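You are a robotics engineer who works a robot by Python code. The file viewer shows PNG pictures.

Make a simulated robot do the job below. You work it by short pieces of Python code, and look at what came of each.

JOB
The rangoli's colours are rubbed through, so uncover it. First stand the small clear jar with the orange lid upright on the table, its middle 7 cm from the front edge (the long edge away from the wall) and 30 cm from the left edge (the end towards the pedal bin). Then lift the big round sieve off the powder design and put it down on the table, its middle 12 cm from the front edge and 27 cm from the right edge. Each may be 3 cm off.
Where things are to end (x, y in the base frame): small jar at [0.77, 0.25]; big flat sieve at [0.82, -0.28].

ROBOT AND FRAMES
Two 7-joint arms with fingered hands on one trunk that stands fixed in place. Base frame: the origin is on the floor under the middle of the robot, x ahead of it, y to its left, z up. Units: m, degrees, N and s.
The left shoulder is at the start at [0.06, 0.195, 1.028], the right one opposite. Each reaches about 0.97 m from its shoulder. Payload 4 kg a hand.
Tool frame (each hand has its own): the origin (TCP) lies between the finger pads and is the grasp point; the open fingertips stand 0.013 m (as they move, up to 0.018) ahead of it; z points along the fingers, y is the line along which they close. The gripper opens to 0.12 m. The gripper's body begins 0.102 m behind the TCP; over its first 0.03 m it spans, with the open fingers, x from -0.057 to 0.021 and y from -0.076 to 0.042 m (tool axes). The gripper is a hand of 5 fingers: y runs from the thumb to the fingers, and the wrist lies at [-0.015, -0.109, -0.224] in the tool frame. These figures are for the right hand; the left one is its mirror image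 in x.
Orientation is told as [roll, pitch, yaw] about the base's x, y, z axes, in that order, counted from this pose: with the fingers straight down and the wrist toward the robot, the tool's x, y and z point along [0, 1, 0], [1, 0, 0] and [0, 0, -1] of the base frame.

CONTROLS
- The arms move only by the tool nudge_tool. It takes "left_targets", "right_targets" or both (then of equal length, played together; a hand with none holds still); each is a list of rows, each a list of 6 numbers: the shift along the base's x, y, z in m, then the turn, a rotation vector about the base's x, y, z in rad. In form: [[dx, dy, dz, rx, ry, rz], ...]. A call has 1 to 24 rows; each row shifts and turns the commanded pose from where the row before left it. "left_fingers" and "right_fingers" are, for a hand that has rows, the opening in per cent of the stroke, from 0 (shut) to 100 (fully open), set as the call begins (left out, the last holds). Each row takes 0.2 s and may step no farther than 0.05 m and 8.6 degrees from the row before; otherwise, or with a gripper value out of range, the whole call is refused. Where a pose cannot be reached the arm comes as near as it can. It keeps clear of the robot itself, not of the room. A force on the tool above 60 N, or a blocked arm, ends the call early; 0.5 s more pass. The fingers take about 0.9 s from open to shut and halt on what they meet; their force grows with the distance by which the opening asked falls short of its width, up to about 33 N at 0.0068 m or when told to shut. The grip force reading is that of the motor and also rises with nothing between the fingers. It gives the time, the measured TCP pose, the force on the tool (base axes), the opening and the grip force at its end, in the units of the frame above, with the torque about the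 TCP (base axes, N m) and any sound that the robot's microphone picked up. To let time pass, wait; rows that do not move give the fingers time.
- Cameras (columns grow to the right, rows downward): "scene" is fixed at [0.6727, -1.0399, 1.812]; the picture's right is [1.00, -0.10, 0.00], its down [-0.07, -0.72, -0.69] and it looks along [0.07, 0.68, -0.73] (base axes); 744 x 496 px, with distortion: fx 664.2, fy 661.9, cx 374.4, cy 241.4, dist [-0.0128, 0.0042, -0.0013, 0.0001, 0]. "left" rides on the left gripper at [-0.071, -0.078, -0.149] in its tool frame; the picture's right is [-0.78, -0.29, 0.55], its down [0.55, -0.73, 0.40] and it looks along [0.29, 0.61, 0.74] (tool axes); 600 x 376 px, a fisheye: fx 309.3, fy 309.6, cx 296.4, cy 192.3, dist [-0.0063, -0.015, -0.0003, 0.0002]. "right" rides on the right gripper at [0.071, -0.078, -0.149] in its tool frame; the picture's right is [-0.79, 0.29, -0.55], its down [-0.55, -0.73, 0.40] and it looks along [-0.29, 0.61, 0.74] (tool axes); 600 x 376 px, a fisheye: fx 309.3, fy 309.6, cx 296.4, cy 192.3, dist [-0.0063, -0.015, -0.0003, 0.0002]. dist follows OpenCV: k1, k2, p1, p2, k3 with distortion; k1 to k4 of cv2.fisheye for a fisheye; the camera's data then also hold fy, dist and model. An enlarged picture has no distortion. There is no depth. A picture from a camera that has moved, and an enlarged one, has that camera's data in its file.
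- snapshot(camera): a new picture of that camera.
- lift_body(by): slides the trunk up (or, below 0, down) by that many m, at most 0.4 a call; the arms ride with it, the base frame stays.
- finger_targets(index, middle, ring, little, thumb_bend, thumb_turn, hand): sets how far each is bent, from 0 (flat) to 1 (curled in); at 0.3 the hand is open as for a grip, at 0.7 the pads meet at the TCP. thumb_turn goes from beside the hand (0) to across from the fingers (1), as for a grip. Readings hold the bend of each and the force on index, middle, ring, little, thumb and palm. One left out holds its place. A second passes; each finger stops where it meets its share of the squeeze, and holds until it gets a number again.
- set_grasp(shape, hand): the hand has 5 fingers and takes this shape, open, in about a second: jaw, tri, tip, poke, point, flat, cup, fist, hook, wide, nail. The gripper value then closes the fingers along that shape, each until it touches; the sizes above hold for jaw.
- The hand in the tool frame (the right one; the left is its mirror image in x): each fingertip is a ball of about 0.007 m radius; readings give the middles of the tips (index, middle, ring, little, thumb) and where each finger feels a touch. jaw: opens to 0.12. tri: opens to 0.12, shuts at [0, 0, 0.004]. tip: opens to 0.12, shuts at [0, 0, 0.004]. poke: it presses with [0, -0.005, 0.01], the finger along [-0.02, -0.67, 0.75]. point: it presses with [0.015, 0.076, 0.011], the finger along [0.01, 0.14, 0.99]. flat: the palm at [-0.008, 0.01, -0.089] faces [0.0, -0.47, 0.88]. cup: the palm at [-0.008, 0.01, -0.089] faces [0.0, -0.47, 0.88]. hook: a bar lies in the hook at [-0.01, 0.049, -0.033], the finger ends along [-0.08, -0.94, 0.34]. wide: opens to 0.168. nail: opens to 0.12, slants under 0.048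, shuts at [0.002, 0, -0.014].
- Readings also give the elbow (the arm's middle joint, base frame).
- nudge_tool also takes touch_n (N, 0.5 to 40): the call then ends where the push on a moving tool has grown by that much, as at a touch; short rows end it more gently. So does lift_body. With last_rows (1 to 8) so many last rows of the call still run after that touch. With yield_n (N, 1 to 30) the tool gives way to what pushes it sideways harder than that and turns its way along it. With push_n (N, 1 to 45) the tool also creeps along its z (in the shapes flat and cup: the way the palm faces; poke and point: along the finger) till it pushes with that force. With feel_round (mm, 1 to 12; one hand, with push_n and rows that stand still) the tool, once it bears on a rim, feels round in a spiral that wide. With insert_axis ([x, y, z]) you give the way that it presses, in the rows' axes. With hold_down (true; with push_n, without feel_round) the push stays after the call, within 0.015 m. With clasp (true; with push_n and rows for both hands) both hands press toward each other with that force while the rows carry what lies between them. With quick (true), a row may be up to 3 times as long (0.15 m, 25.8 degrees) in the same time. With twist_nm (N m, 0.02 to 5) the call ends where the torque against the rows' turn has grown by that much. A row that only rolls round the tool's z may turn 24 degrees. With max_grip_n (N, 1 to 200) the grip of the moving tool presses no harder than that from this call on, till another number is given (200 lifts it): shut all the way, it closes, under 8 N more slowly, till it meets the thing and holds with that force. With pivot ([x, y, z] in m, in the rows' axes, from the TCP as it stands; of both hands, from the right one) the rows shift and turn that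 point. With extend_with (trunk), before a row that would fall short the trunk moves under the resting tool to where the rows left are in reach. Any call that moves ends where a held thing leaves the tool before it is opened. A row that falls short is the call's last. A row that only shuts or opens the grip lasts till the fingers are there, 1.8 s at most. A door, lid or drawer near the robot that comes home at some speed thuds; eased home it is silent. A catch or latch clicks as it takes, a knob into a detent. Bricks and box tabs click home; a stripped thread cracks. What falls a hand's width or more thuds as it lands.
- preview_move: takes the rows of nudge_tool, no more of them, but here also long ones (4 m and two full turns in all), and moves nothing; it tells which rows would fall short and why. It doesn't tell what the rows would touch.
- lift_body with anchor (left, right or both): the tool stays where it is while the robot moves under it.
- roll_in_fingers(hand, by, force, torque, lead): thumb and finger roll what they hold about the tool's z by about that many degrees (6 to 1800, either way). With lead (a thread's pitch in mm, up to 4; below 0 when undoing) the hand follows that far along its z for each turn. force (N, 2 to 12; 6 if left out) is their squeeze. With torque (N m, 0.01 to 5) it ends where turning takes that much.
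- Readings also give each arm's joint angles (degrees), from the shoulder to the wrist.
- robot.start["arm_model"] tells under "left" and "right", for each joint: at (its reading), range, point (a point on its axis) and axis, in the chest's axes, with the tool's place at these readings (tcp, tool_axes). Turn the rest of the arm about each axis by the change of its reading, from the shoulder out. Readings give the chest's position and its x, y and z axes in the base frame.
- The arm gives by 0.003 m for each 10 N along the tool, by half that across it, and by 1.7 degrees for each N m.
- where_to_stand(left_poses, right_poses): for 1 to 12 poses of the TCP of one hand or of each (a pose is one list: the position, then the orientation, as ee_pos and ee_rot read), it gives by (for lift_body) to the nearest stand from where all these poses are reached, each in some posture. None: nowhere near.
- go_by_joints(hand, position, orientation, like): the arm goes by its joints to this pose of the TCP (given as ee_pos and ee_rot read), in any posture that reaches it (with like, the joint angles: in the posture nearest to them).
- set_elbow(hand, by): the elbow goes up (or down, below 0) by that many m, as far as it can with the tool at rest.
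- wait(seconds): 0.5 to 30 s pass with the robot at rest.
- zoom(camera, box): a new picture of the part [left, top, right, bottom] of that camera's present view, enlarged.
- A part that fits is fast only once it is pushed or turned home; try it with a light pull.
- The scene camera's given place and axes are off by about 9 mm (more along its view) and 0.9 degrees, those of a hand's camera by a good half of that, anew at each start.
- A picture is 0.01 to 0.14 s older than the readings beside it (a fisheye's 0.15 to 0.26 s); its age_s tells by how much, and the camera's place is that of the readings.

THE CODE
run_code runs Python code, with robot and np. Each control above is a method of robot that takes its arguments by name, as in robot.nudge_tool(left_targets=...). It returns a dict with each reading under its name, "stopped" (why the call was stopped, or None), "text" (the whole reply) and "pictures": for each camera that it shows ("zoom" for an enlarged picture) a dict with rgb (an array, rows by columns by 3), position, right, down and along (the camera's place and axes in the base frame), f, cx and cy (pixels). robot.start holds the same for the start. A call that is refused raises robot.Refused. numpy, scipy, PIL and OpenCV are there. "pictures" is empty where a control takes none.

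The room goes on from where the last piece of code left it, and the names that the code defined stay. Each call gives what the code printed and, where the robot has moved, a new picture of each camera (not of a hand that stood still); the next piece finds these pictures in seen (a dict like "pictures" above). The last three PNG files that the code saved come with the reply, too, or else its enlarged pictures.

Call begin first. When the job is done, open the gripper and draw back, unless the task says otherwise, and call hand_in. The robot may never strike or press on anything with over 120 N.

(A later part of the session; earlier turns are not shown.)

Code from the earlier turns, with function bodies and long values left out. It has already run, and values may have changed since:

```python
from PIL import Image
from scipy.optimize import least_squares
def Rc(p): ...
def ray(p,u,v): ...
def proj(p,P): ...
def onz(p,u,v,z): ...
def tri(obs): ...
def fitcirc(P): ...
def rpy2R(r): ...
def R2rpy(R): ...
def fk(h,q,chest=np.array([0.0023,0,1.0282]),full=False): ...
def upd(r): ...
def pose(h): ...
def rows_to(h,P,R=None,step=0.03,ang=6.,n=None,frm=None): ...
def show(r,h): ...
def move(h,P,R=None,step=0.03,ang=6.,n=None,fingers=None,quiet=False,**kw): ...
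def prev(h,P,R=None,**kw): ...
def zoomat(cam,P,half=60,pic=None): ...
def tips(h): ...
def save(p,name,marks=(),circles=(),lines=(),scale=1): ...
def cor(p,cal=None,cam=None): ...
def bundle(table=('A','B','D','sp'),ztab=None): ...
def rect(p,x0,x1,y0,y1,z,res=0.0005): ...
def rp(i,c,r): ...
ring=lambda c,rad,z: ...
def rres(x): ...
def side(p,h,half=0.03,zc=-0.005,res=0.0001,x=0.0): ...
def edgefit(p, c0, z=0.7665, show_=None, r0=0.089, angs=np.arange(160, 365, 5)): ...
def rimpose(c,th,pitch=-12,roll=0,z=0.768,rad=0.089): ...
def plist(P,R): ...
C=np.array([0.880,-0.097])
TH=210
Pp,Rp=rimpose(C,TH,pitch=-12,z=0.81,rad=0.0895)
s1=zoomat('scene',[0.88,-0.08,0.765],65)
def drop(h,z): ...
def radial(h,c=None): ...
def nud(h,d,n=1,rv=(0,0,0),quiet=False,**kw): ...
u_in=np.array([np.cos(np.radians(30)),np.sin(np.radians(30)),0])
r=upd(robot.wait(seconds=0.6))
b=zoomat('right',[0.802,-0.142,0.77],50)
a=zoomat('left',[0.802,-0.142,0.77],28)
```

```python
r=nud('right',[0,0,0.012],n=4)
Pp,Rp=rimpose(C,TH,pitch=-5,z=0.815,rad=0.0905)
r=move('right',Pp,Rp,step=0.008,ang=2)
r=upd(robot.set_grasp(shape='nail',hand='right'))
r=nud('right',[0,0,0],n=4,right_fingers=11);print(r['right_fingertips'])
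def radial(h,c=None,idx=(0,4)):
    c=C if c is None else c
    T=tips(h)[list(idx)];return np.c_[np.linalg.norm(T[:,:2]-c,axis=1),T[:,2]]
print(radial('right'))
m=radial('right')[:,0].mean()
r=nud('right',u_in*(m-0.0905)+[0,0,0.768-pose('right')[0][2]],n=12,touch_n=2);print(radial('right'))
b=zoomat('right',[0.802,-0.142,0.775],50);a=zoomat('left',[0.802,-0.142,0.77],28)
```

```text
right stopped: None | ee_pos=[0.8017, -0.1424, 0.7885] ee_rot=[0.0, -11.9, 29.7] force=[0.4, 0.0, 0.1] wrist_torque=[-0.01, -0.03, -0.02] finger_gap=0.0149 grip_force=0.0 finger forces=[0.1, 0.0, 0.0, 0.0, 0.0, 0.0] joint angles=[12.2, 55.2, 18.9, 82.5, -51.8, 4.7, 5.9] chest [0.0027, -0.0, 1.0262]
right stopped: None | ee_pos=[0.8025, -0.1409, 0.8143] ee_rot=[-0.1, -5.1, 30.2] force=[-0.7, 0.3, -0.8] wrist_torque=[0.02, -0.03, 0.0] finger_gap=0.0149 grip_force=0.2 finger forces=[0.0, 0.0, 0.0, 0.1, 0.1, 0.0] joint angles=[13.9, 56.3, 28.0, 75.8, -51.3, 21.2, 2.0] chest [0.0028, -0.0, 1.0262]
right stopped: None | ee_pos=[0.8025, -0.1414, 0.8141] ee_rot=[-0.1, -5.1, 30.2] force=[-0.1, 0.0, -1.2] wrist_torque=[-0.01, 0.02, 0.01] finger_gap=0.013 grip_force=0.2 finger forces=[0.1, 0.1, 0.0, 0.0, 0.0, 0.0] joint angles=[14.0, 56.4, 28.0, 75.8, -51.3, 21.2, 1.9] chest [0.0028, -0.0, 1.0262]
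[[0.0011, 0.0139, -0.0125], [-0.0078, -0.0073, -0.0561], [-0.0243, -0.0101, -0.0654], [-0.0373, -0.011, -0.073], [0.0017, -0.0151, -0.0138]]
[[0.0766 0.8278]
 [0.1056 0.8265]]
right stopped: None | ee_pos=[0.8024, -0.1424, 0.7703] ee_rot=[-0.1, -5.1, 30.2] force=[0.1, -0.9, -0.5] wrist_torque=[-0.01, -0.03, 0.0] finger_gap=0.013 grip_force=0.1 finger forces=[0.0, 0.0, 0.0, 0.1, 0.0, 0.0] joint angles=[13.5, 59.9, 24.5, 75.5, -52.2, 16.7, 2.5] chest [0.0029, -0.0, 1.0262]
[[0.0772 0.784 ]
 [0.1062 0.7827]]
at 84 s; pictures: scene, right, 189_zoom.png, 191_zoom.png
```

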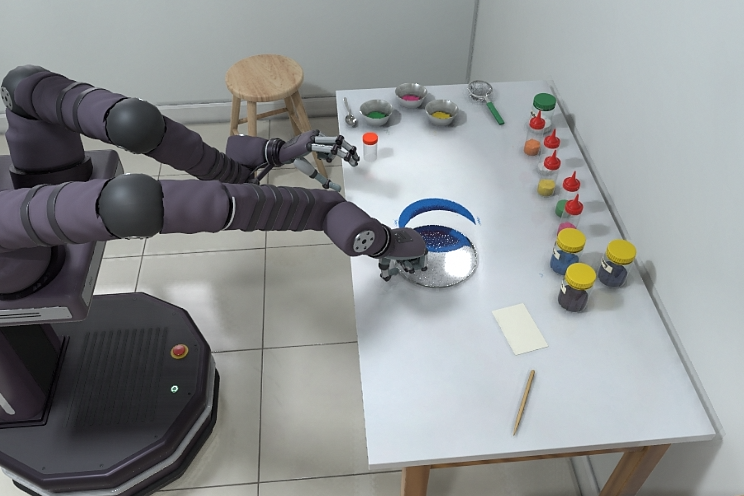

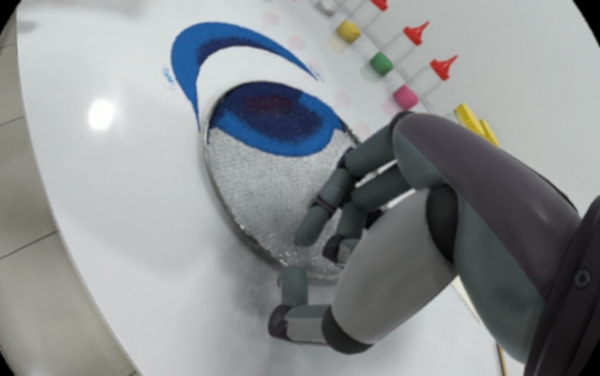

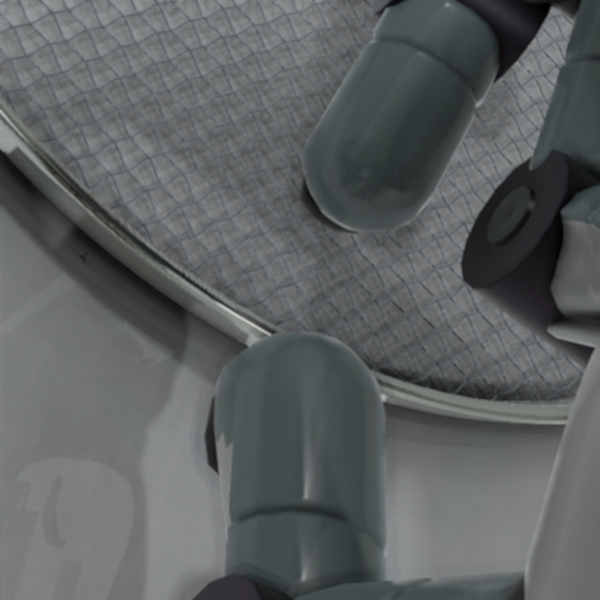

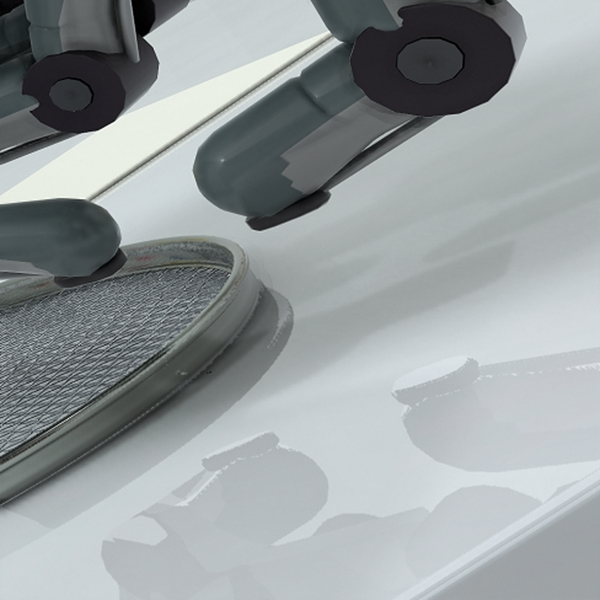

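```python
r=nud('right',[0,0,0],n=3,right_fingers=8);print(r['right_fingertips'])
r=nud('right',[0,0,-0.018],n=22,touch_n=1.5);print(radial('right'))
r=upd(robot.wait(seconds=0.6));show(r,'right');print(r['right_mean force'],radial('right'))
b=zoomat('right',[0.802,-0.142,0.77],50);a=zoomat('left',[0.802,-0.142,0.768],28)
```

```text
right stopped: None | ee_pos=[0.8024, -0.1423, 0.7703] ee_rot=[-0.1, -5.1, 30.2] force=[-0.7, 0.7, -0.1] wrist_torque=[0.0, 0.0, 0.01] finger_gap=0.0099 grip_force=0.0 finger forces=[0.1, 0.0, 0.1, 0.0, 0.0, 0.0] joint angles=[13.5, 59.9, 24.5, 75.5, -52.2, 16.7, 2.5] chest [0.0028, -0.0, 1.0262]
[[0.002, 0.0121, -0.0126], [-0.0078, -0.0073, -0.0561], [-0.024, -0.0098, -0.0656], [-0.0373, -0.011, -0.073], [0.002, -0.0125, -0.0148]]
right stopped: stopped in row 22 (right hand): the force on the tool changed by as much as was asked; the commanded pose now lies on the row's line, as far along as the tool got | ee_pos=[0.8023, -0.1422, 0.7533] ee_rot=[-0.1, -5.1, 30.2] force=[-0.3, -1.3, 2.2] wrist_torque=[0.0, 0.0, -0.02] finger_gap=0.0098 grip_force=0.1 finger forces=[0.5, 0.1, 0.0, 0.0, 1.5, 0.0] joint angles=[13.2, 61.2, 23.4, 75.0, -52.4, 15.4, 2.6] chest [0.0026, -0.0, 1.0262]
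    right_touch [[0.0064, 0.0083, -0.0066], None, None, None, [0.0016, -0.0142, -0.0062]]
[[0.079  0.7669]
 [0.1049 0.7659]]
right stopped: None | ee_pos=[0.8022, -0.142, 0.7533] ee_rot=[-0.1, -5.1, 30.2] force=[0.2, -0.7, 1.7] wrist_torque=[0.03, 0.02, -0.02] finger_gap=0.0099 grip_force=0.1 finger forces=[0.4, 0.1, 0.1, 0.0, 2.0, 0.0] joint angles=[13.3, 61.2, 23.4, 75.0, -52.4, 15.4, 2.6] chest [0.0027, -0.0, 1.0262]
    right_touch [[0.0054, 0.0075, -0.006], None, None, None, [0.0014, -0.0127, -0.0062]]
[-0.78, -0.41, 2.29] [[0.079  0.7669]
 [0.1044 0.7656]]
at 90 s; pictures: scene, right, 197_zoom.png, 199_zoom.png
```

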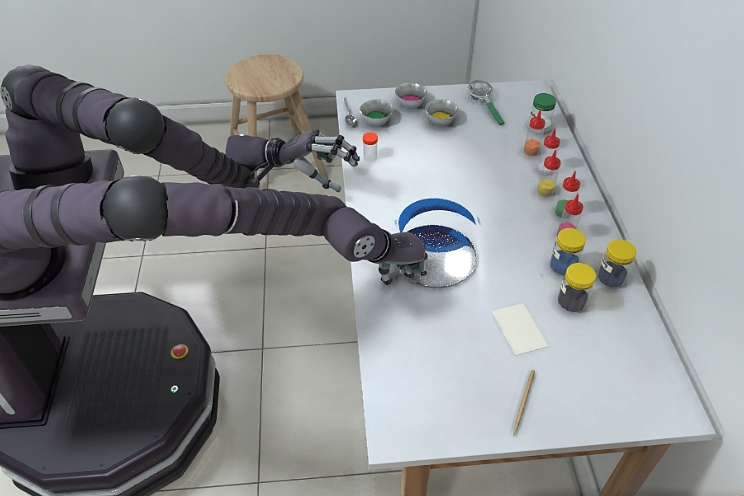

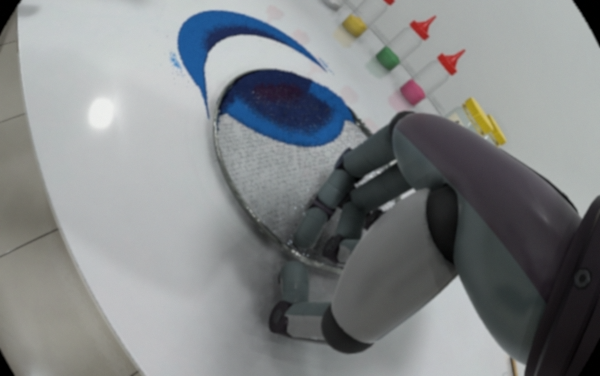

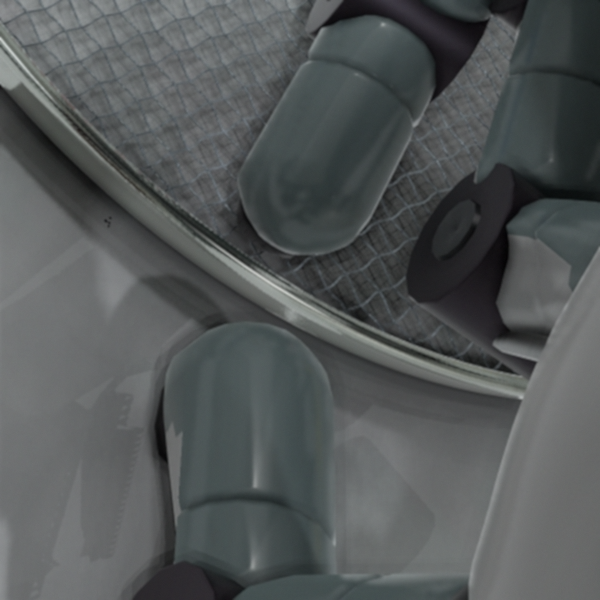

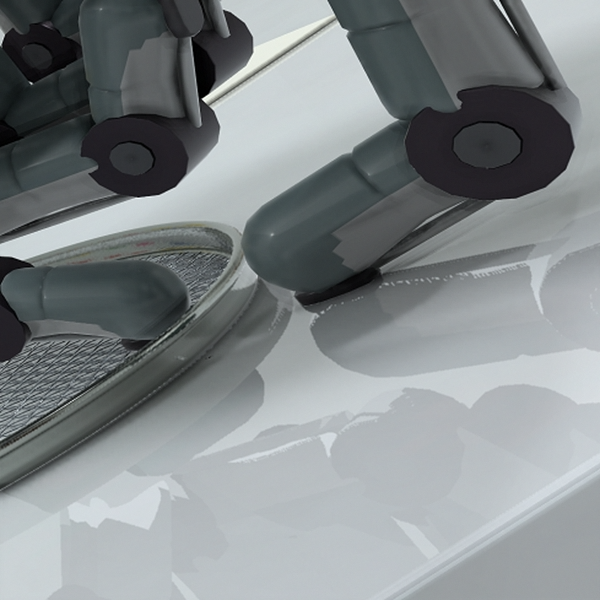

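```python
r=nud('right',[0,0,0],n=6,right_fingers=0,max_grip_n=5,push_n=2);print(r['right_fingertips'],r.get('right_mean force'),radial('right'))
b=zoomat('right',[0.802,-0.142,0.77],50);a=zoomat('left',[0.802,-0.142,0.768],28)
```

```text
right stopped: None | ee_pos=[0.8022, -0.1422, 0.7533] ee_rot=[0.0, -5.2, 30.2] force=[-0.9, 1.5, 0.6] wrist_torque=[0.01, -0.01, 0.01] finger_gap=0.0 grip_force=4.7 finger forces=[4.1, 0.0, 0.0, 0.0, 3.9, 0.0] joint angles=[13.3, 61.2, 23.4, 75.0, -52.3, 15.3, 2.5] chest [0.0026, 0.0001, 1.0262]
    right_touch [[0.0, -0.0007, -0.0079], None, None, None, [0.0006, -0.0028, -0.0102]]
[[0.0033, 0.0047, -0.0134], [-0.0084, -0.0059, -0.068], [-0.0242, -0.0065, -0.0758], [-0.0382, -0.0076, -0.0826], [0.002, -0.0086, -0.0149]] [-0.77, 0.33, 2.36] [[0.0866 0.7671]
 [0.0999 0.7674]]
at 93 s; pictures: scene, right, 203_zoom.png, 205_zoom.png
```

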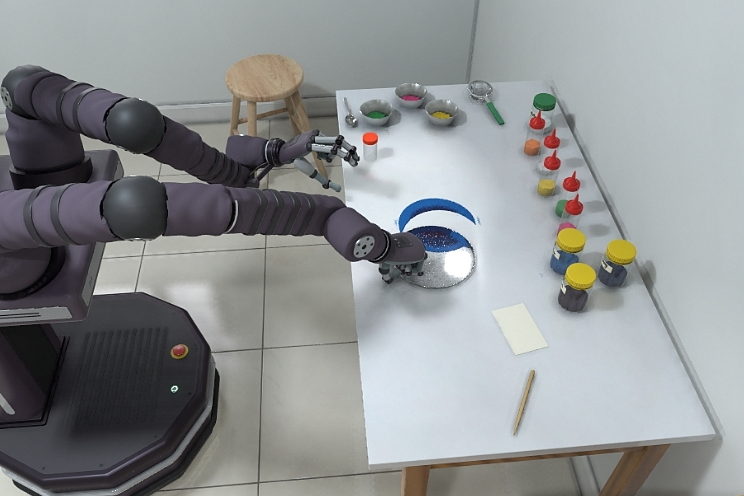

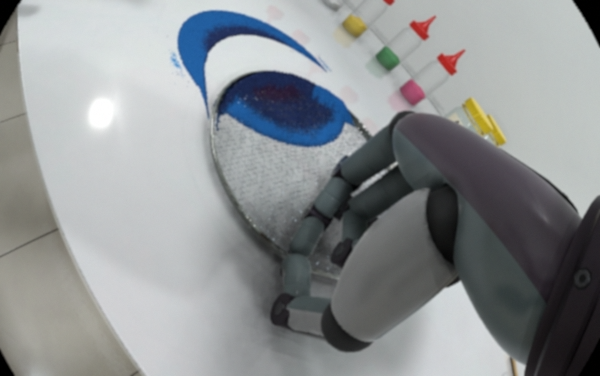

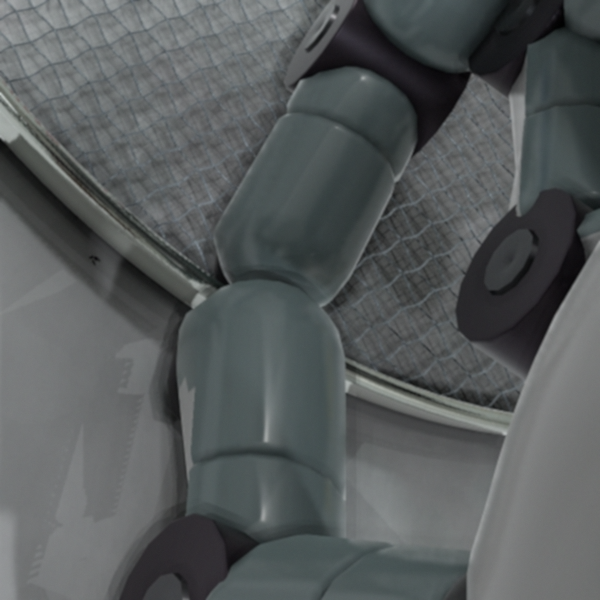

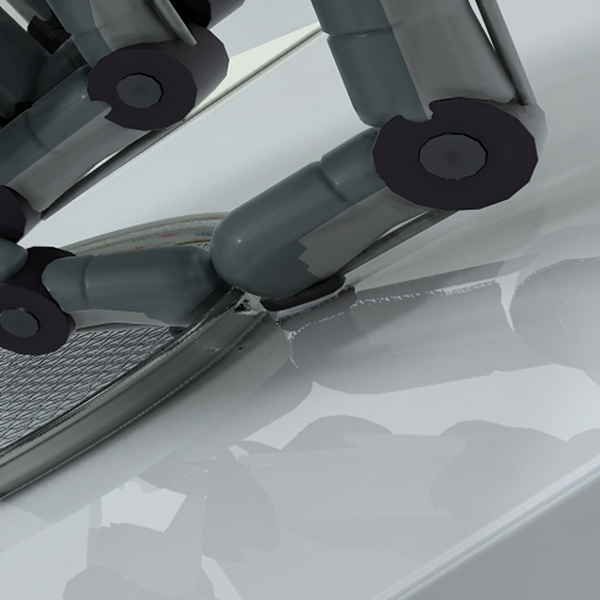

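```python
r=nud('right',[0,0,0],n=5,right_fingers=0,max_grip_n=14);print(r['right_fingertips'],r.get('right_mean force'),radial('right'))
a0=zoomat('left',[0.86,-0.11,0.768],85)
r=nud('right',[0,0,0.004],n=4);print(r['right_fingertips'],radial('right'))
r=upd(robot.wait(seconds=1));show(r,'right');print(r['right_mean force'])
a1=zoomat('left',[0.86,-0.11,0.768],85);a=zoomat('left',[0.802,-0.142,0.768],28)
```

```text
right stopped: None | ee_pos=[0.8018, -0.1422, 0.7555] ee_rot=[0.0, -5.2, 30.1] force=[0.2, -1.3, 3.1] wrist_torque=[0.02, -0.02, -0.04] finger_gap=0.0 grip_force=14.0 finger forces=[10.8, 0.1, 0.0, 0.0, 11.4, 0.0] joint angles=[13.3, 61.2, 23.4, 75.0, -52.3, 15.4, 2.5] chest [0.0026, -0.0, 1.0262]
    right_touch [[0.006, -0.0008, -0.0072], None, None, None, [0.0018, -0.0035, -0.0083]]
[[0.0053, 0.0049, -0.0124], [-0.0078, -0.0049, -0.0676], [-0.0242, -0.0065, -0.0758], [-0.0388, -0.0075, -0.0826], [0.0035, -0.0078, -0.0145]] [-0.03, 0.1, 1.9] [[0.0867 0.7683]
 [0.0995 0.7692]]
right stopped: None | ee_pos=[0.8026, -0.1417, 0.7573] ee_rot=[-0.1, -5.2, 30.2] force=[-0.9, 0.6, -0.3] wrist_torque=[-0.01, 0.02, 0.01] finger_gap=0.0 grip_force=13.9 finger forces=[14.6, 0.1, 0.0, 0.1, 13.5, 0.1] joint angles=[13.3, 60.9, 23.7, 75.1, -52.2, 15.7, 2.4] chest [0.0029, -0.0, 1.0262]
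    right_touch [[-0.0023, -0.0006, -0.0083], None, None, None, [-0.0007, -0.0037, -0.0072]]
[[0.0029, 0.0049, -0.0134], [-0.0085, -0.005, -0.0688], [-0.024, -0.0064, -0.0774], [-0.0383, -0.0065, -0.0835], [0.0013, -0.0092, -0.0157]] [[0.0858 0.7711]
 [0.1    0.7721]]
right stopped: None | ee_pos=[0.8027, -0.1416, 0.7573] ee_rot=[-0.1, -5.2, 30.2] force=[-0.3, 0.6, -0.2] wrist_torque=[0.0, 0.02, -0.02] finger_gap=0.0 grip_force=13.9 finger forces=[14.4, 0.0, 0.0, 0.0, 13.3, 0.1] joint angles=[13.3, 60.9, 23.7, 75.0, -52.2, 15.7, 2.4] chest [0.0029, 0.0001, 1.0262]
    right_touch [[-0.0023, -0.0007, -0.0076], None, None, None, [-0.0013, -0.0032, -0.0081]]
[0.15, 0.01, -0.06]
at 97 s; pictures: scene, right, 209_zoom.png, 213_zoom.png, 215_zoom.png
```

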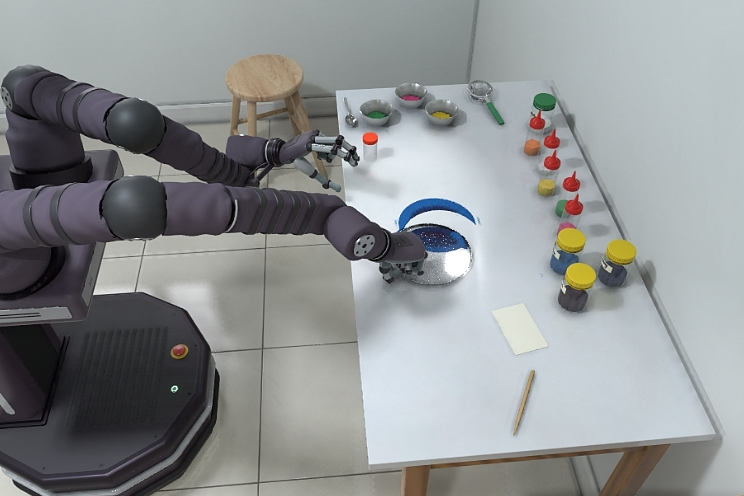

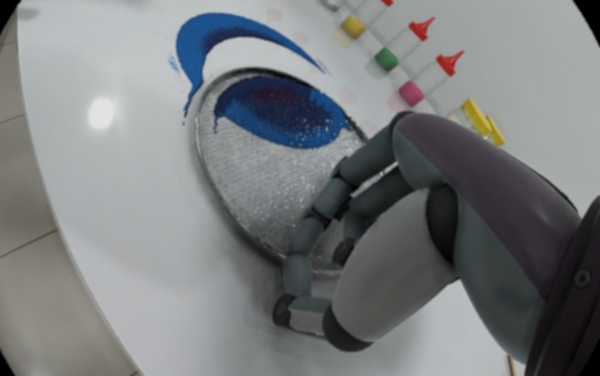

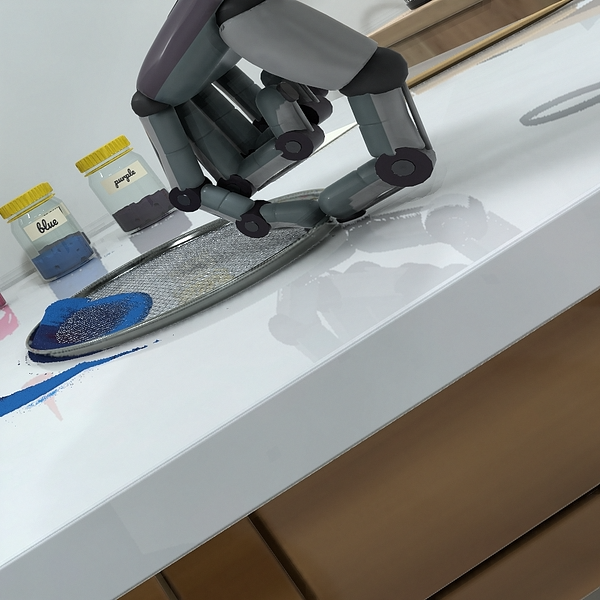

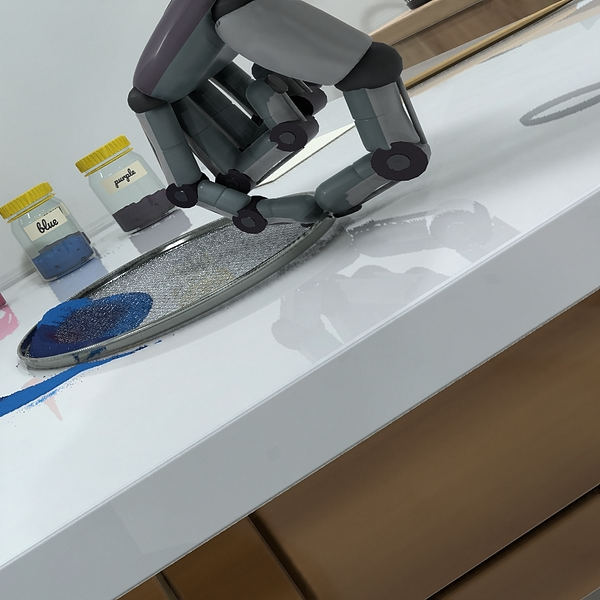

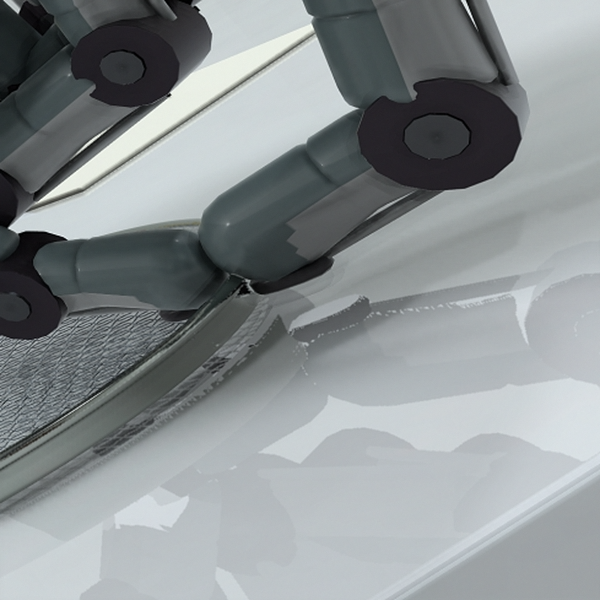

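```python
s4=zoomat('scene',[0.88,-0.08,0.765],55);r4=zoomat('right',[0.88,-0.07,0.765],110);l4=zoomat('left',[0.88,-0.03,0.768],45)
```

```text
at 97 s; pictures: 218_zoom.png, 220_zoom.png, 222_zoom.png
```

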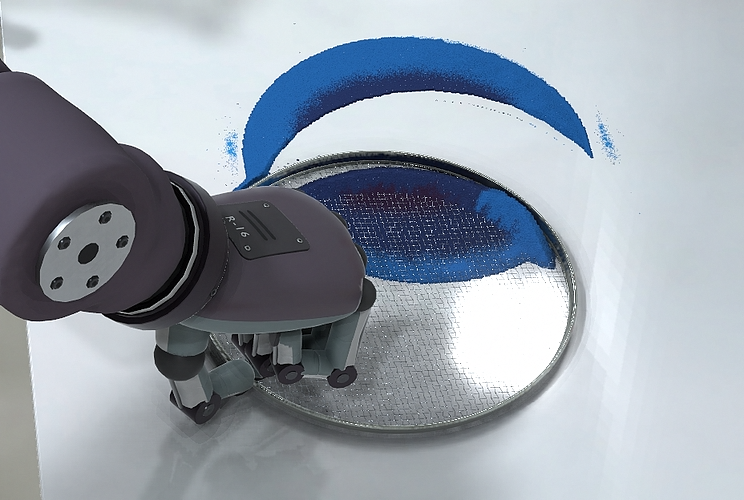

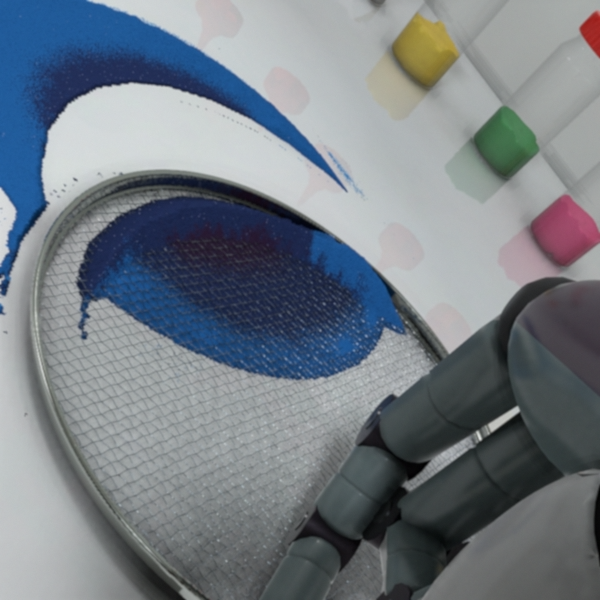

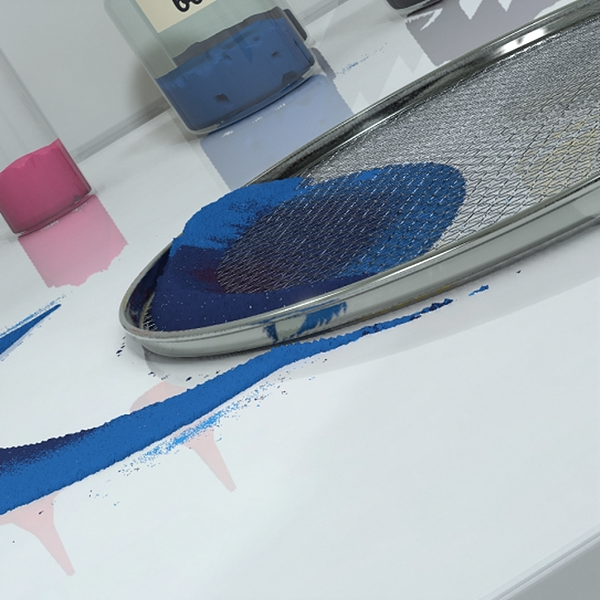

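```python
def fit3d(obs,c0,rad=0.0888):
    def res(x):
        n=np.array([x[3],x[4],1.]);n/=np.linalg.norm(n);o_=[]
        e1=np.cross([0,1,0],n);e1/=np.linalg.norm(e1);e2=np.cross(n,e1)
        tt=np.linspace(0,2*np.pi,1440)[:,None];W=x[:3]+rad*(np.cos(tt)*e1+np.sin(tt)*e2)
        for p,pts in obs:
            q=cor(p)
            for u,v in pts:
                o,d=ray(q,u,v);o_.append(np.linalg.norm(np.cross(W-o,d),axis=1).min())
        return np.array(o_)
    s=least_squares(res,np.r_[c0,0,0],x_scale=[.001,.001,.001,.01,.01],diff_step=None)
    x=s.x;print('centre',x[:3],'slope dz/dx,dz/dy (deg)',np.degrees(-x[3:]),'rms',np.sqrt((s.fun**2).mean()))
    print('rim z at 30/120/210/300:',[round(x[2]-rad*(x[3]*np.cos(a)+x[4]*np.sin(a)),4) for a in np.radians([30,120,210,300])])
    return x
x=fit3d([(s4,[(280,172),(330,156),(380,152),(440,160),(500,187),(550,232),(575,285),(567,340),(530,388),(470,418),(400,427),(330,418),(280,398)]),
(r4,[(37,320),(42,255),(70,208),(120,180),(180,176),(240,188),(330,236),(400,295),(440,350),(45,400),(75,470),(120,535),(170,585)]),
(l4,[(122,310),(135,280),(170,245),(250,185),(330,128),(420,78),(500,38),(590,2),(135,333),(190,337),(260,321),(350,288),(450,245),(560,197)])],[0.87,-0.09,0.77])
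```

```text
centre [ 0.87   -0.0915  0.7682] slope dz/dx,dz/dy (deg) [ 0.0168 -0.6602] rms 0.0011133602340456324
rim z at 30/120/210/300: [np.float64(0.7677), np.float64(0.7673), np.float64(0.7687), np.float64(0.7691)]
at 97 s; pictures: none, as the robot has not moved
```

```python
r=nud('right',[0,0,0.006],n=6);print(r['right_fingertips'],radial('right'))
r=upd(robot.wait(seconds=0.6));print(r['right_mean force'])
s5=zoomat('scene',[0.88,-0.08,0.765],55);r5=zoomat('right',[0.88,-0.07,0.765],110);l5=zoomat('left',[0.88,-0.03,0.768],45)
```

```text
right stopped: None | ee_pos=[0.8016, -0.1438, 0.7638] ee_rot=[-0.1, -5.2, 30.2] force=[0.4, -0.3, 0.1] wrist_torque=[0.0, 0.01, 0.0] finger_gap=0.0 grip_force=14.1 finger forces=[15.2, 0.1, 0.1, 0.0, 12.9, 0.1] joint angles=[13.4, 60.2, 24.0, 75.4, -51.9, 16.2, 2.3] chest [0.0029, -0.0, 1.0262]
    right_touch [[-0.0012, -0.0012, -0.0074], None, None, None, [-0.0013, -0.0035, -0.0083]]
[[0.0029, 0.0049, -0.0134], [-0.0084, -0.0055, -0.069], [-0.0237, -0.0056, -0.0797], [-0.0383, -0.0065, -0.0835], [0.0013, -0.0092, -0.0157]] [[0.0877 0.7776]
 [0.1019 0.7786]]
[-0.14, 0.06, -0.42]
at 99 s; pictures: scene, right, 226_zoom.png, 228_zoom.png, 230_zoom.png
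```

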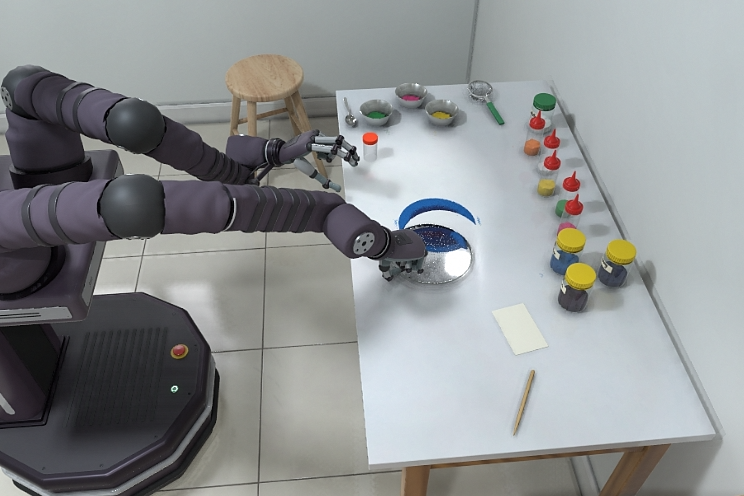

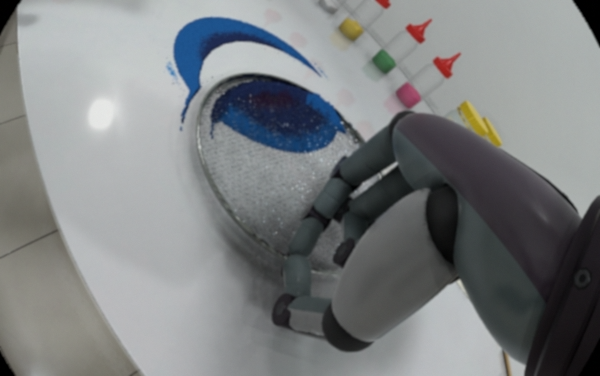

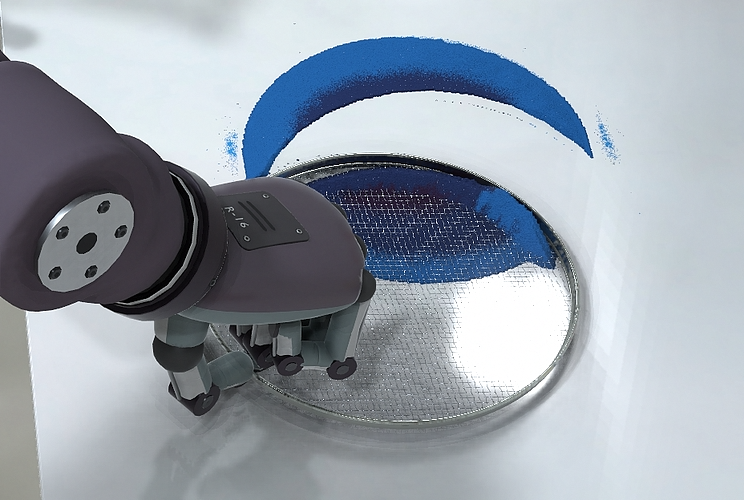

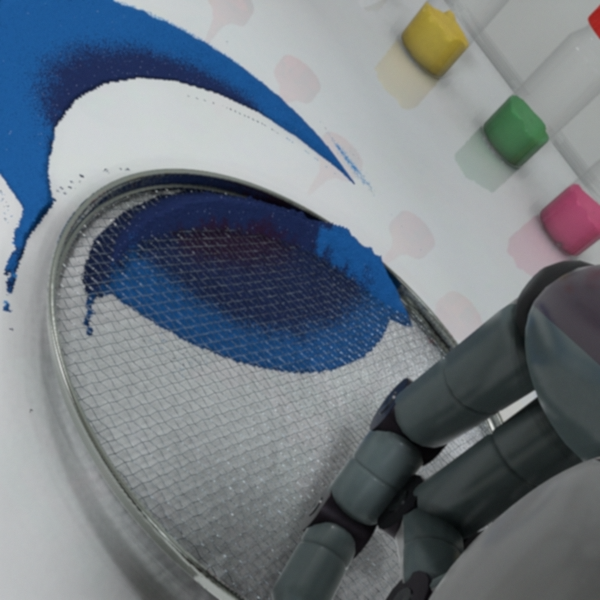

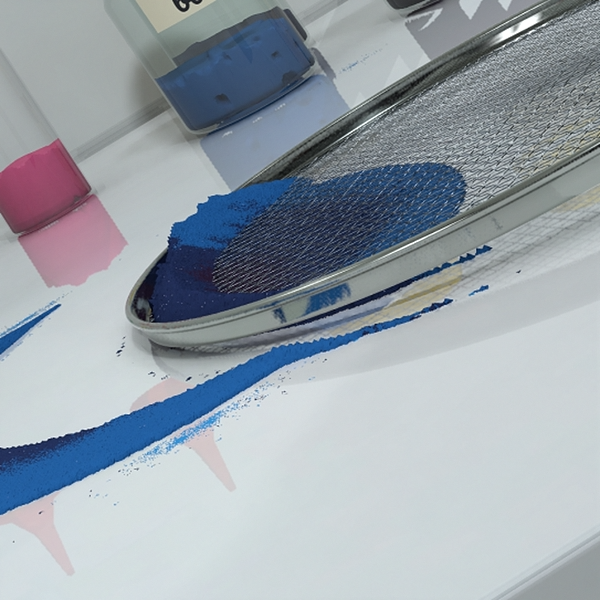

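```python
r=upd(robot.wait(seconds=6));print(r['right_mean force'],r['left_mean force'])
T=[];
for i in range(12):
    r=upd(robot.wait(seconds=0.5));T.append(r['right_wrist_torque']+r['right_mean force'])
print(np.mean(T,0),np.std(T,0));show(r,'right')
a=zoomat('left',[0.802,-0.142,0.775],20)
```

```text
[-0.1, -0.04, -0.28] [-0.22, 0.01, -0.02]
[-0.0042  0.0033 -0.0025  0.01   -0.0958 -0.3267] [0.025  0.0209 0.0169 0.2362 0.2144 0.2439]
right stopped: None | ee_pos=[0.8017, -0.1434, 0.7636] ee_rot=[-0.1, -5.2, 30.2] force=[-0.6, 0.4, -0.6] wrist_torque=[-0.02, 0.03, -0.02] finger_gap=0.0 grip_force=13.7 finger forces=[10.8, 0.1, 0.0, 0.1, 11.5, 0.1] joint angles=[13.3, 60.3, 23.9, 75.4, -51.9, 16.1, 2.3] chest [0.0029, -0.0, 1.0262]
    right_touch [[-0.0016, -0.001, -0.0069], None, None, None, [-0.001, -0.0038, -0.0064]]
at 111 s; pictures: scene, 246_zoom.png
```

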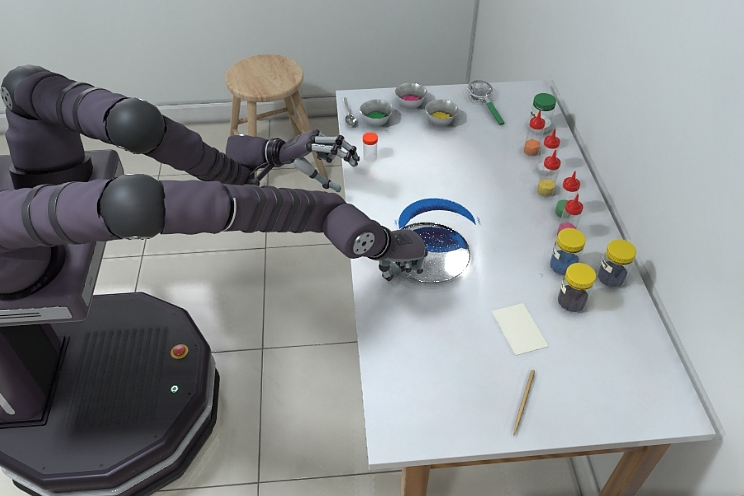

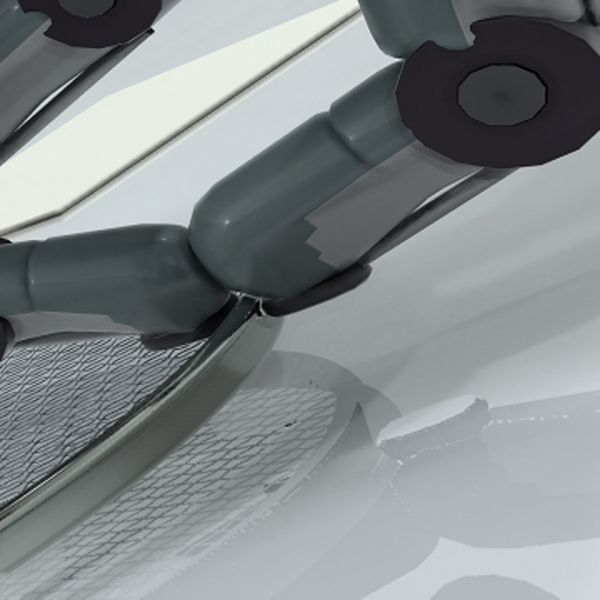

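```python
r=nud('right',[0,0,-0.011],n=11,touch_n=1.5)
r=nud('right',[0,0,0],n=4,right_fingers=7)
r=nud('right',[0,0,0.03],n=10)
r=move('right',[0.72,-0.22,0.86],[0,0,20],step=0.015)
S6=zoomat('scene',[0.88,-0.06,0.765],65);R6=zoomat('right',[0.87,-0.06,0.765],110)
B_=rect(cor(S6),0.75,1.03,-0.22,0.12,0.762,0.0005);C_=rect(cor(R6),0.75,1.03,-0.22,0.12,0.762,0.0005)
Image.fromarray(B_).save('b.png');Image.fromarray(C_).save('c.png')
```

```text
right stopped: stopped in row 8 (right hand): the force on the tool changed by as much as was asked; the commanded pose now lies on the row's line, as far along as the tool got | ee_pos=[0.8024, -0.1421, 0.7575] ee_rot=[-0.1, -5.2, 30.2] force=[0.2, -0.2, 1.0] wrist_torque=[0.0, 0.03, 0.0] finger_gap=0.0 grip_force=14.1 finger forces=[11.3, 0.1, 0.0, 0.0, 11.8, 0.1] joint angles=[13.2, 60.8, 23.5, 75.2, -52.0, 15.6, 2.3] chest [0.0028, 0.0001, 1.0262]
    right_touch [[-0.0016, -0.0023, -0.0076], None, None, None, [-0.0011, -0.0032, -0.0071]]
right stopped: None | ee_pos=[0.8024, -0.1423, 0.7572] ee_rot=[-0.1, -5.2, 30.2] force=[0.0, -0.7, -0.8] wrist_torque=[0.01, 0.02, -0.01] finger_gap=0.0092 grip_force=0.1 finger forces=[0.0, 0.1, 0.2, 0.0, 0.0, 0.0] joint angles=[13.3, 60.8, 23.5, 75.2, -52.0, 15.6, 2.3] chest [0.0029, 0.0001, 1.0262]
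right stopped: None | ee_pos=[0.8019, -0.1414, 0.7877] ee_rot=[-0.1, -5.2, 30.2] force=[-0.1, 0.1, -0.7] wrist_torque=[-0.03, -0.04, -0.01] finger_gap=0.0092 grip_force=0.0 finger forces=[0.0, 0.0, 0.0, 0.0, 0.0, 0.1] joint angles=[13.3, 58.3, 25.3, 75.6, -50.9, 18.4, 1.7] chest [0.0028, 0.0001, 1.0262]
right stopped: None | ee_pos=[0.7218, -0.2191, 0.8599] ee_rot=[0.1, -0.1, 20.0] force=[0.0, -0.3, 0.5] wrist_torque=[-0.02, 0.06, -0.01] finger_gap=0.0092 grip_force=0.1 finger forces=[0.0, 0.0, 0.0, 0.1, 0.0, 0.0] joint angles=[12.3, 37.6, 16.5, 94.9, -45.8, 18.6, 11.5] chest [0.0025, -0.0001, 1.0262]
at 120 s; pictures: scene, right, b.png, c.png
```

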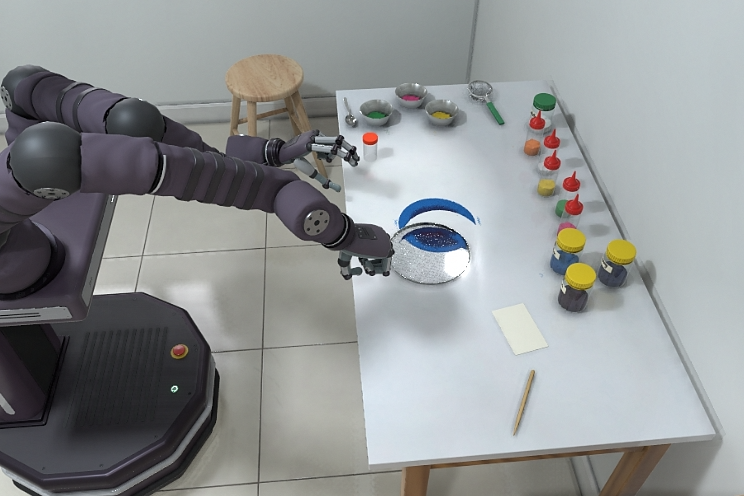

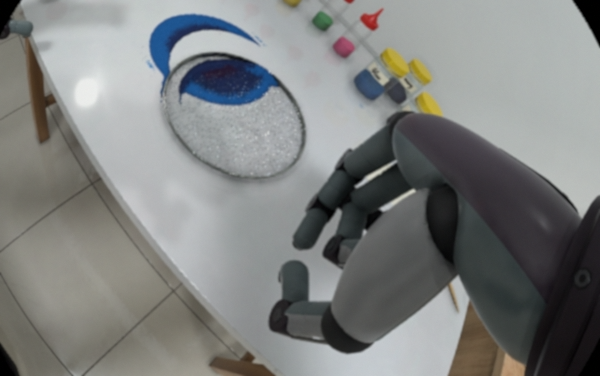

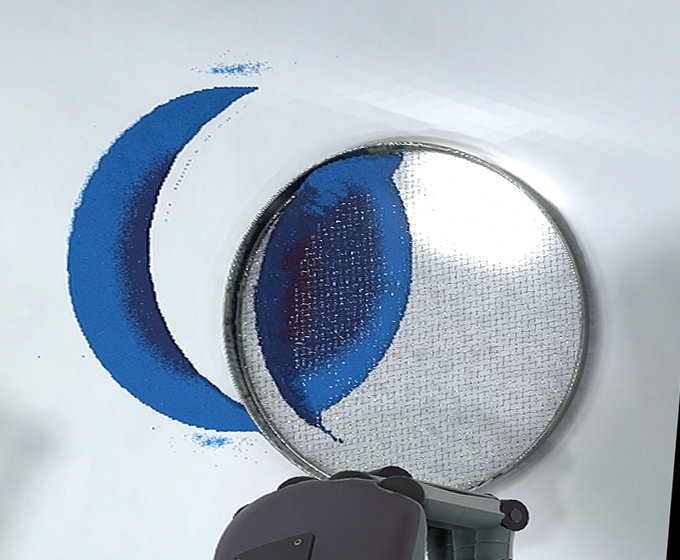

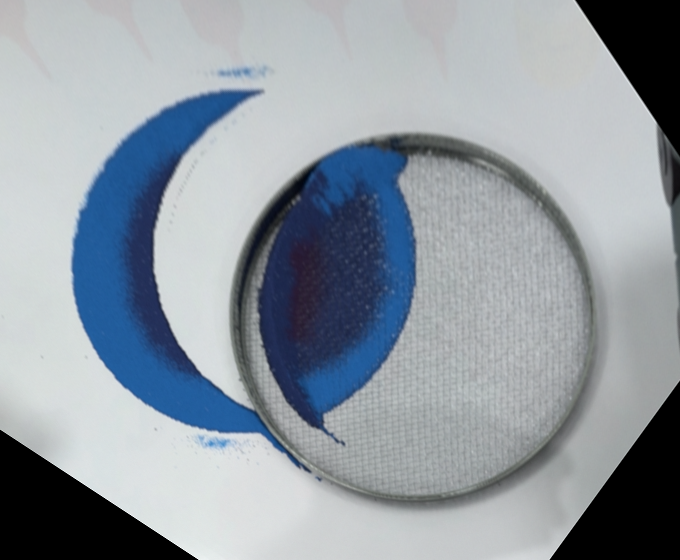

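```python
r=move('right',[0.68,-0.19,0.87],[0,0,32],step=0.015)
r=upd(robot.nudge_tool(right_targets=[[0]*6],max_grip_n=200))
ims=[]
for shp,op in (('jaw',100),('wide',100),('wide',82)):
    r=upd(robot.set_grasp(shape=shp,hand='right'))
    if op!=100: r=nud('right',[0,0,0],n=3,right_fingers=op,quiet=True)
    print(shp,op,r['right_finger_gap'],r['right_bend'],r['right_fingertips'])
    a=zoomat('left',pose('right')[0]+[0,0,0.01],130)
    im=side(cor(a),'right',half=0.12,zc=-0.03,res=0.00025)
    ims.append(im[100:480])
Image.fromarray(np.vstack(ims)).save('a.png')
```

```text
right stopped: None | ee_pos=[0.6803, -0.1907, 0.8704] ee_rot=[0.1, 0.3, 31.9] force=[0.0, 0.4, -0.8] wrist_torque=[0.01, 0.0, 0.01] finger_gap=0.0092 grip_force=0.0 finger forces=[0.0, 0.0, 0.0, 0.0, 0.0, 0.1] joint angles=[19.6, 34.3, 27.9, 101.2, -41.8, 21.1, -1.7] chest [0.0025, -0.0001, 1.0262]
jaw 100 0.1104 [0.31, 0.33, 0.34, 0.36, 0.34, 0.97] [[0.0053, 0.0646, 0.0047], [-0.0109, 0.0618, 0.0056], [-0.0271, 0.0619, 0.0009], [-0.0445, 0.0595, -0.0136], [0.0015, -0.0647, 0.003]]
wide 100 0.1678 [0.18, 0.19, 0.18, 0.08, 0.0, 0.95] [[0.007, 0.0899, -0.0123], [-0.0108, 0.0906, -0.0125], [-0.0271, 0.0899, -0.0155], [-0.0451, 0.0886, -0.0333], [-0.0002, -0.0906, -0.0153]]
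wide 82 0.138 [0.26, 0.26, 0.25, 0.21, 0.38, 0.99] [[0.006, 0.0758, 0.0002], [-0.0109, 0.0756, 0.0004], [-0.0269, 0.0763, -0.0052], [-0.0441, 0.077, -0.0229], [0.002, -0.0764, -0.0043]]
at 128 s; pictures: scene, right, a.png
```

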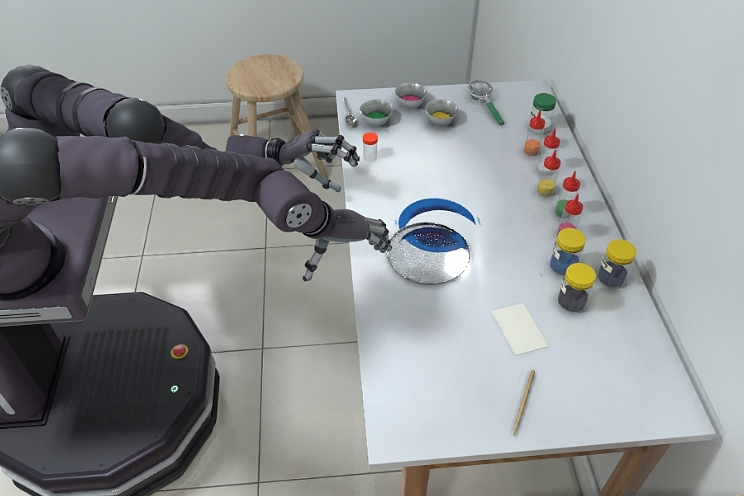

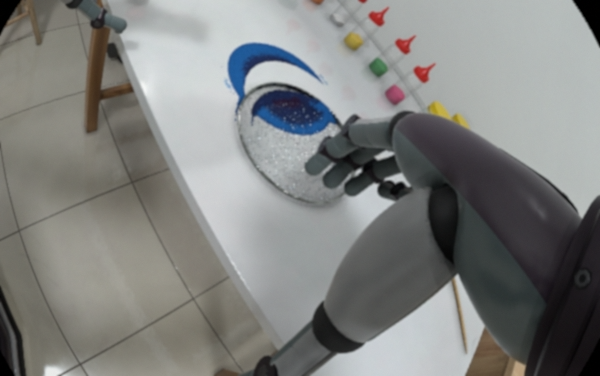

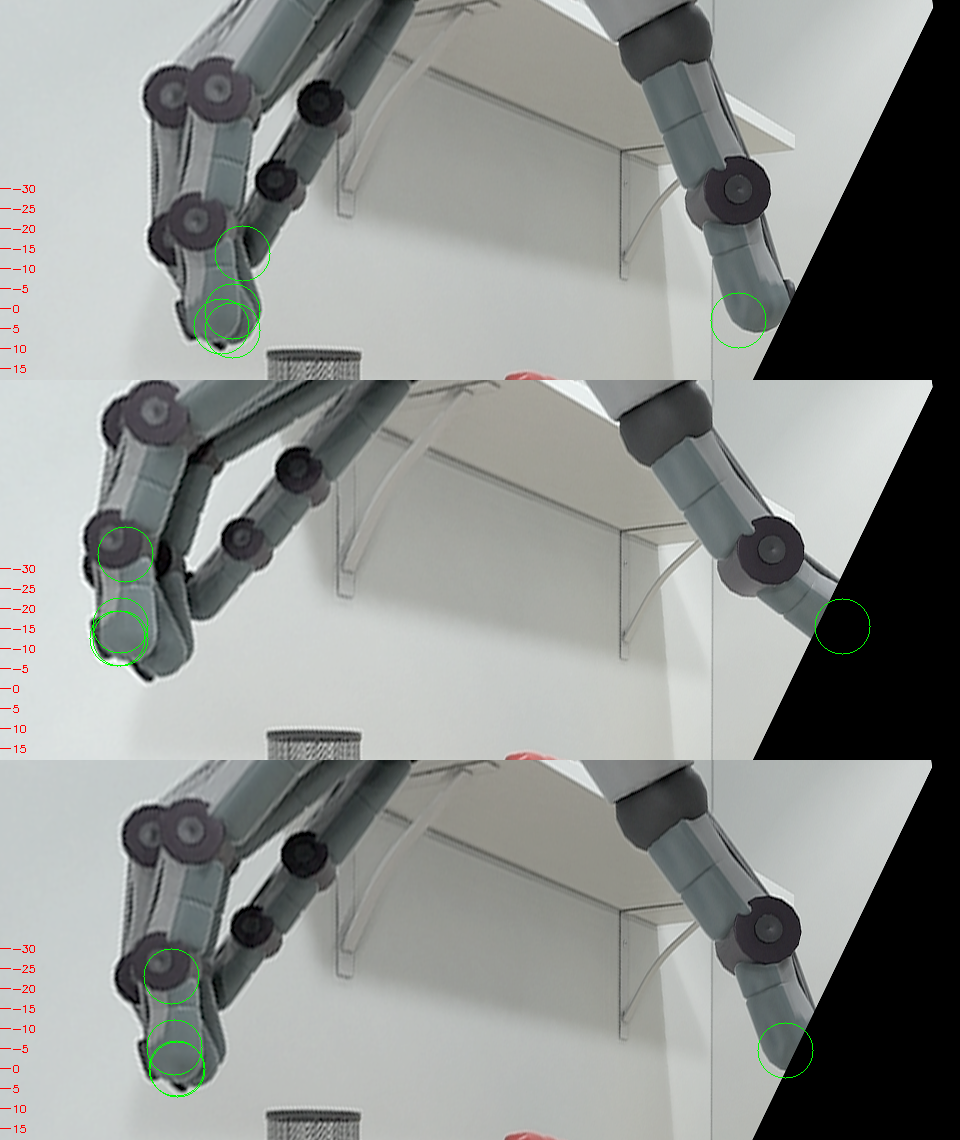

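```python
r=move('right',[0.70,-0.17,0.87],[0,0,35],step=0.015)
ims=[]
r=upd(robot.set_grasp(shape='jaw',hand='right'))
for b,tb in ((0.27,0.3),(0.23,0.25),(0.19,0.2)):
    r=upd(robot.finger_targets(index=b,middle=b,ring=b,little=b,thumb_bend=tb,hand='right'))
    r=upd(robot.wait(seconds=0.5))
    print(b,tb,r['right_finger_gap'],r['right_bend'],r['right_fingertips'])
    a=zoomat('left',pose('right')[0]+[0,0,0.01],130)
    im=side(cor(a),'right',half=0.12,zc=-0.03,res=0.00025)
    ims.append(im[140:480])
Image.fromarray(np.vstack(ims)).save('a.png')
```

```text
right stopped: None | ee_pos=[0.6988, -0.1706, 0.8695] ee_rot=[-0.1, 0.0, 34.9] force=[0.6, 0.7, 0.3] wrist_torque=[0.01, -0.01, 0.02] finger_gap=0.1379 grip_force=0.1 finger forces=[0.0, 0.1, 0.0, 0.0, 0.0, 0.0] joint angles=[18.9, 38.0, 30.2, 96.6, -42.0, 23.8, -4.4] chest [0.0026, -0.0001, 1.0262]
0.27 0.3 0.1244 [0.27, 0.27, 0.27, 0.3, 0.29, 0.97] [[0.008, 0.0721, 0.003], [-0.0115, 0.0744, 0.0043], [-0.0278, 0.0738, -0.0008], [-0.0433, 0.0674, -0.0176], [-0.0005, -0.0659, 0.0019]]
0.23 0.25 0.1367 [0.23, 0.23, 0.23, 0.23, 0.24, 0.97] [[0.0071, 0.0806, 0.0002], [-0.0111, 0.0813, 0.0041], [-0.0283, 0.08, -0.0012], [-0.0447, 0.0747, -0.0221], [-0.0013, -0.0722, -0.0008]]
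0.19 0.2 0.1479 [0.19, 0.19, 0.19, 0.2, 0.18, 0.98] [[0.0081, 0.0867, -0.0019], [-0.0112, 0.0904, 0.0029], [-0.0289, 0.0881, -0.0041], [-0.0463, 0.0775, -0.0229], [-0.0009, -0.0757, -0.003]]
at 134 s; pictures: scene, right, a.png
```

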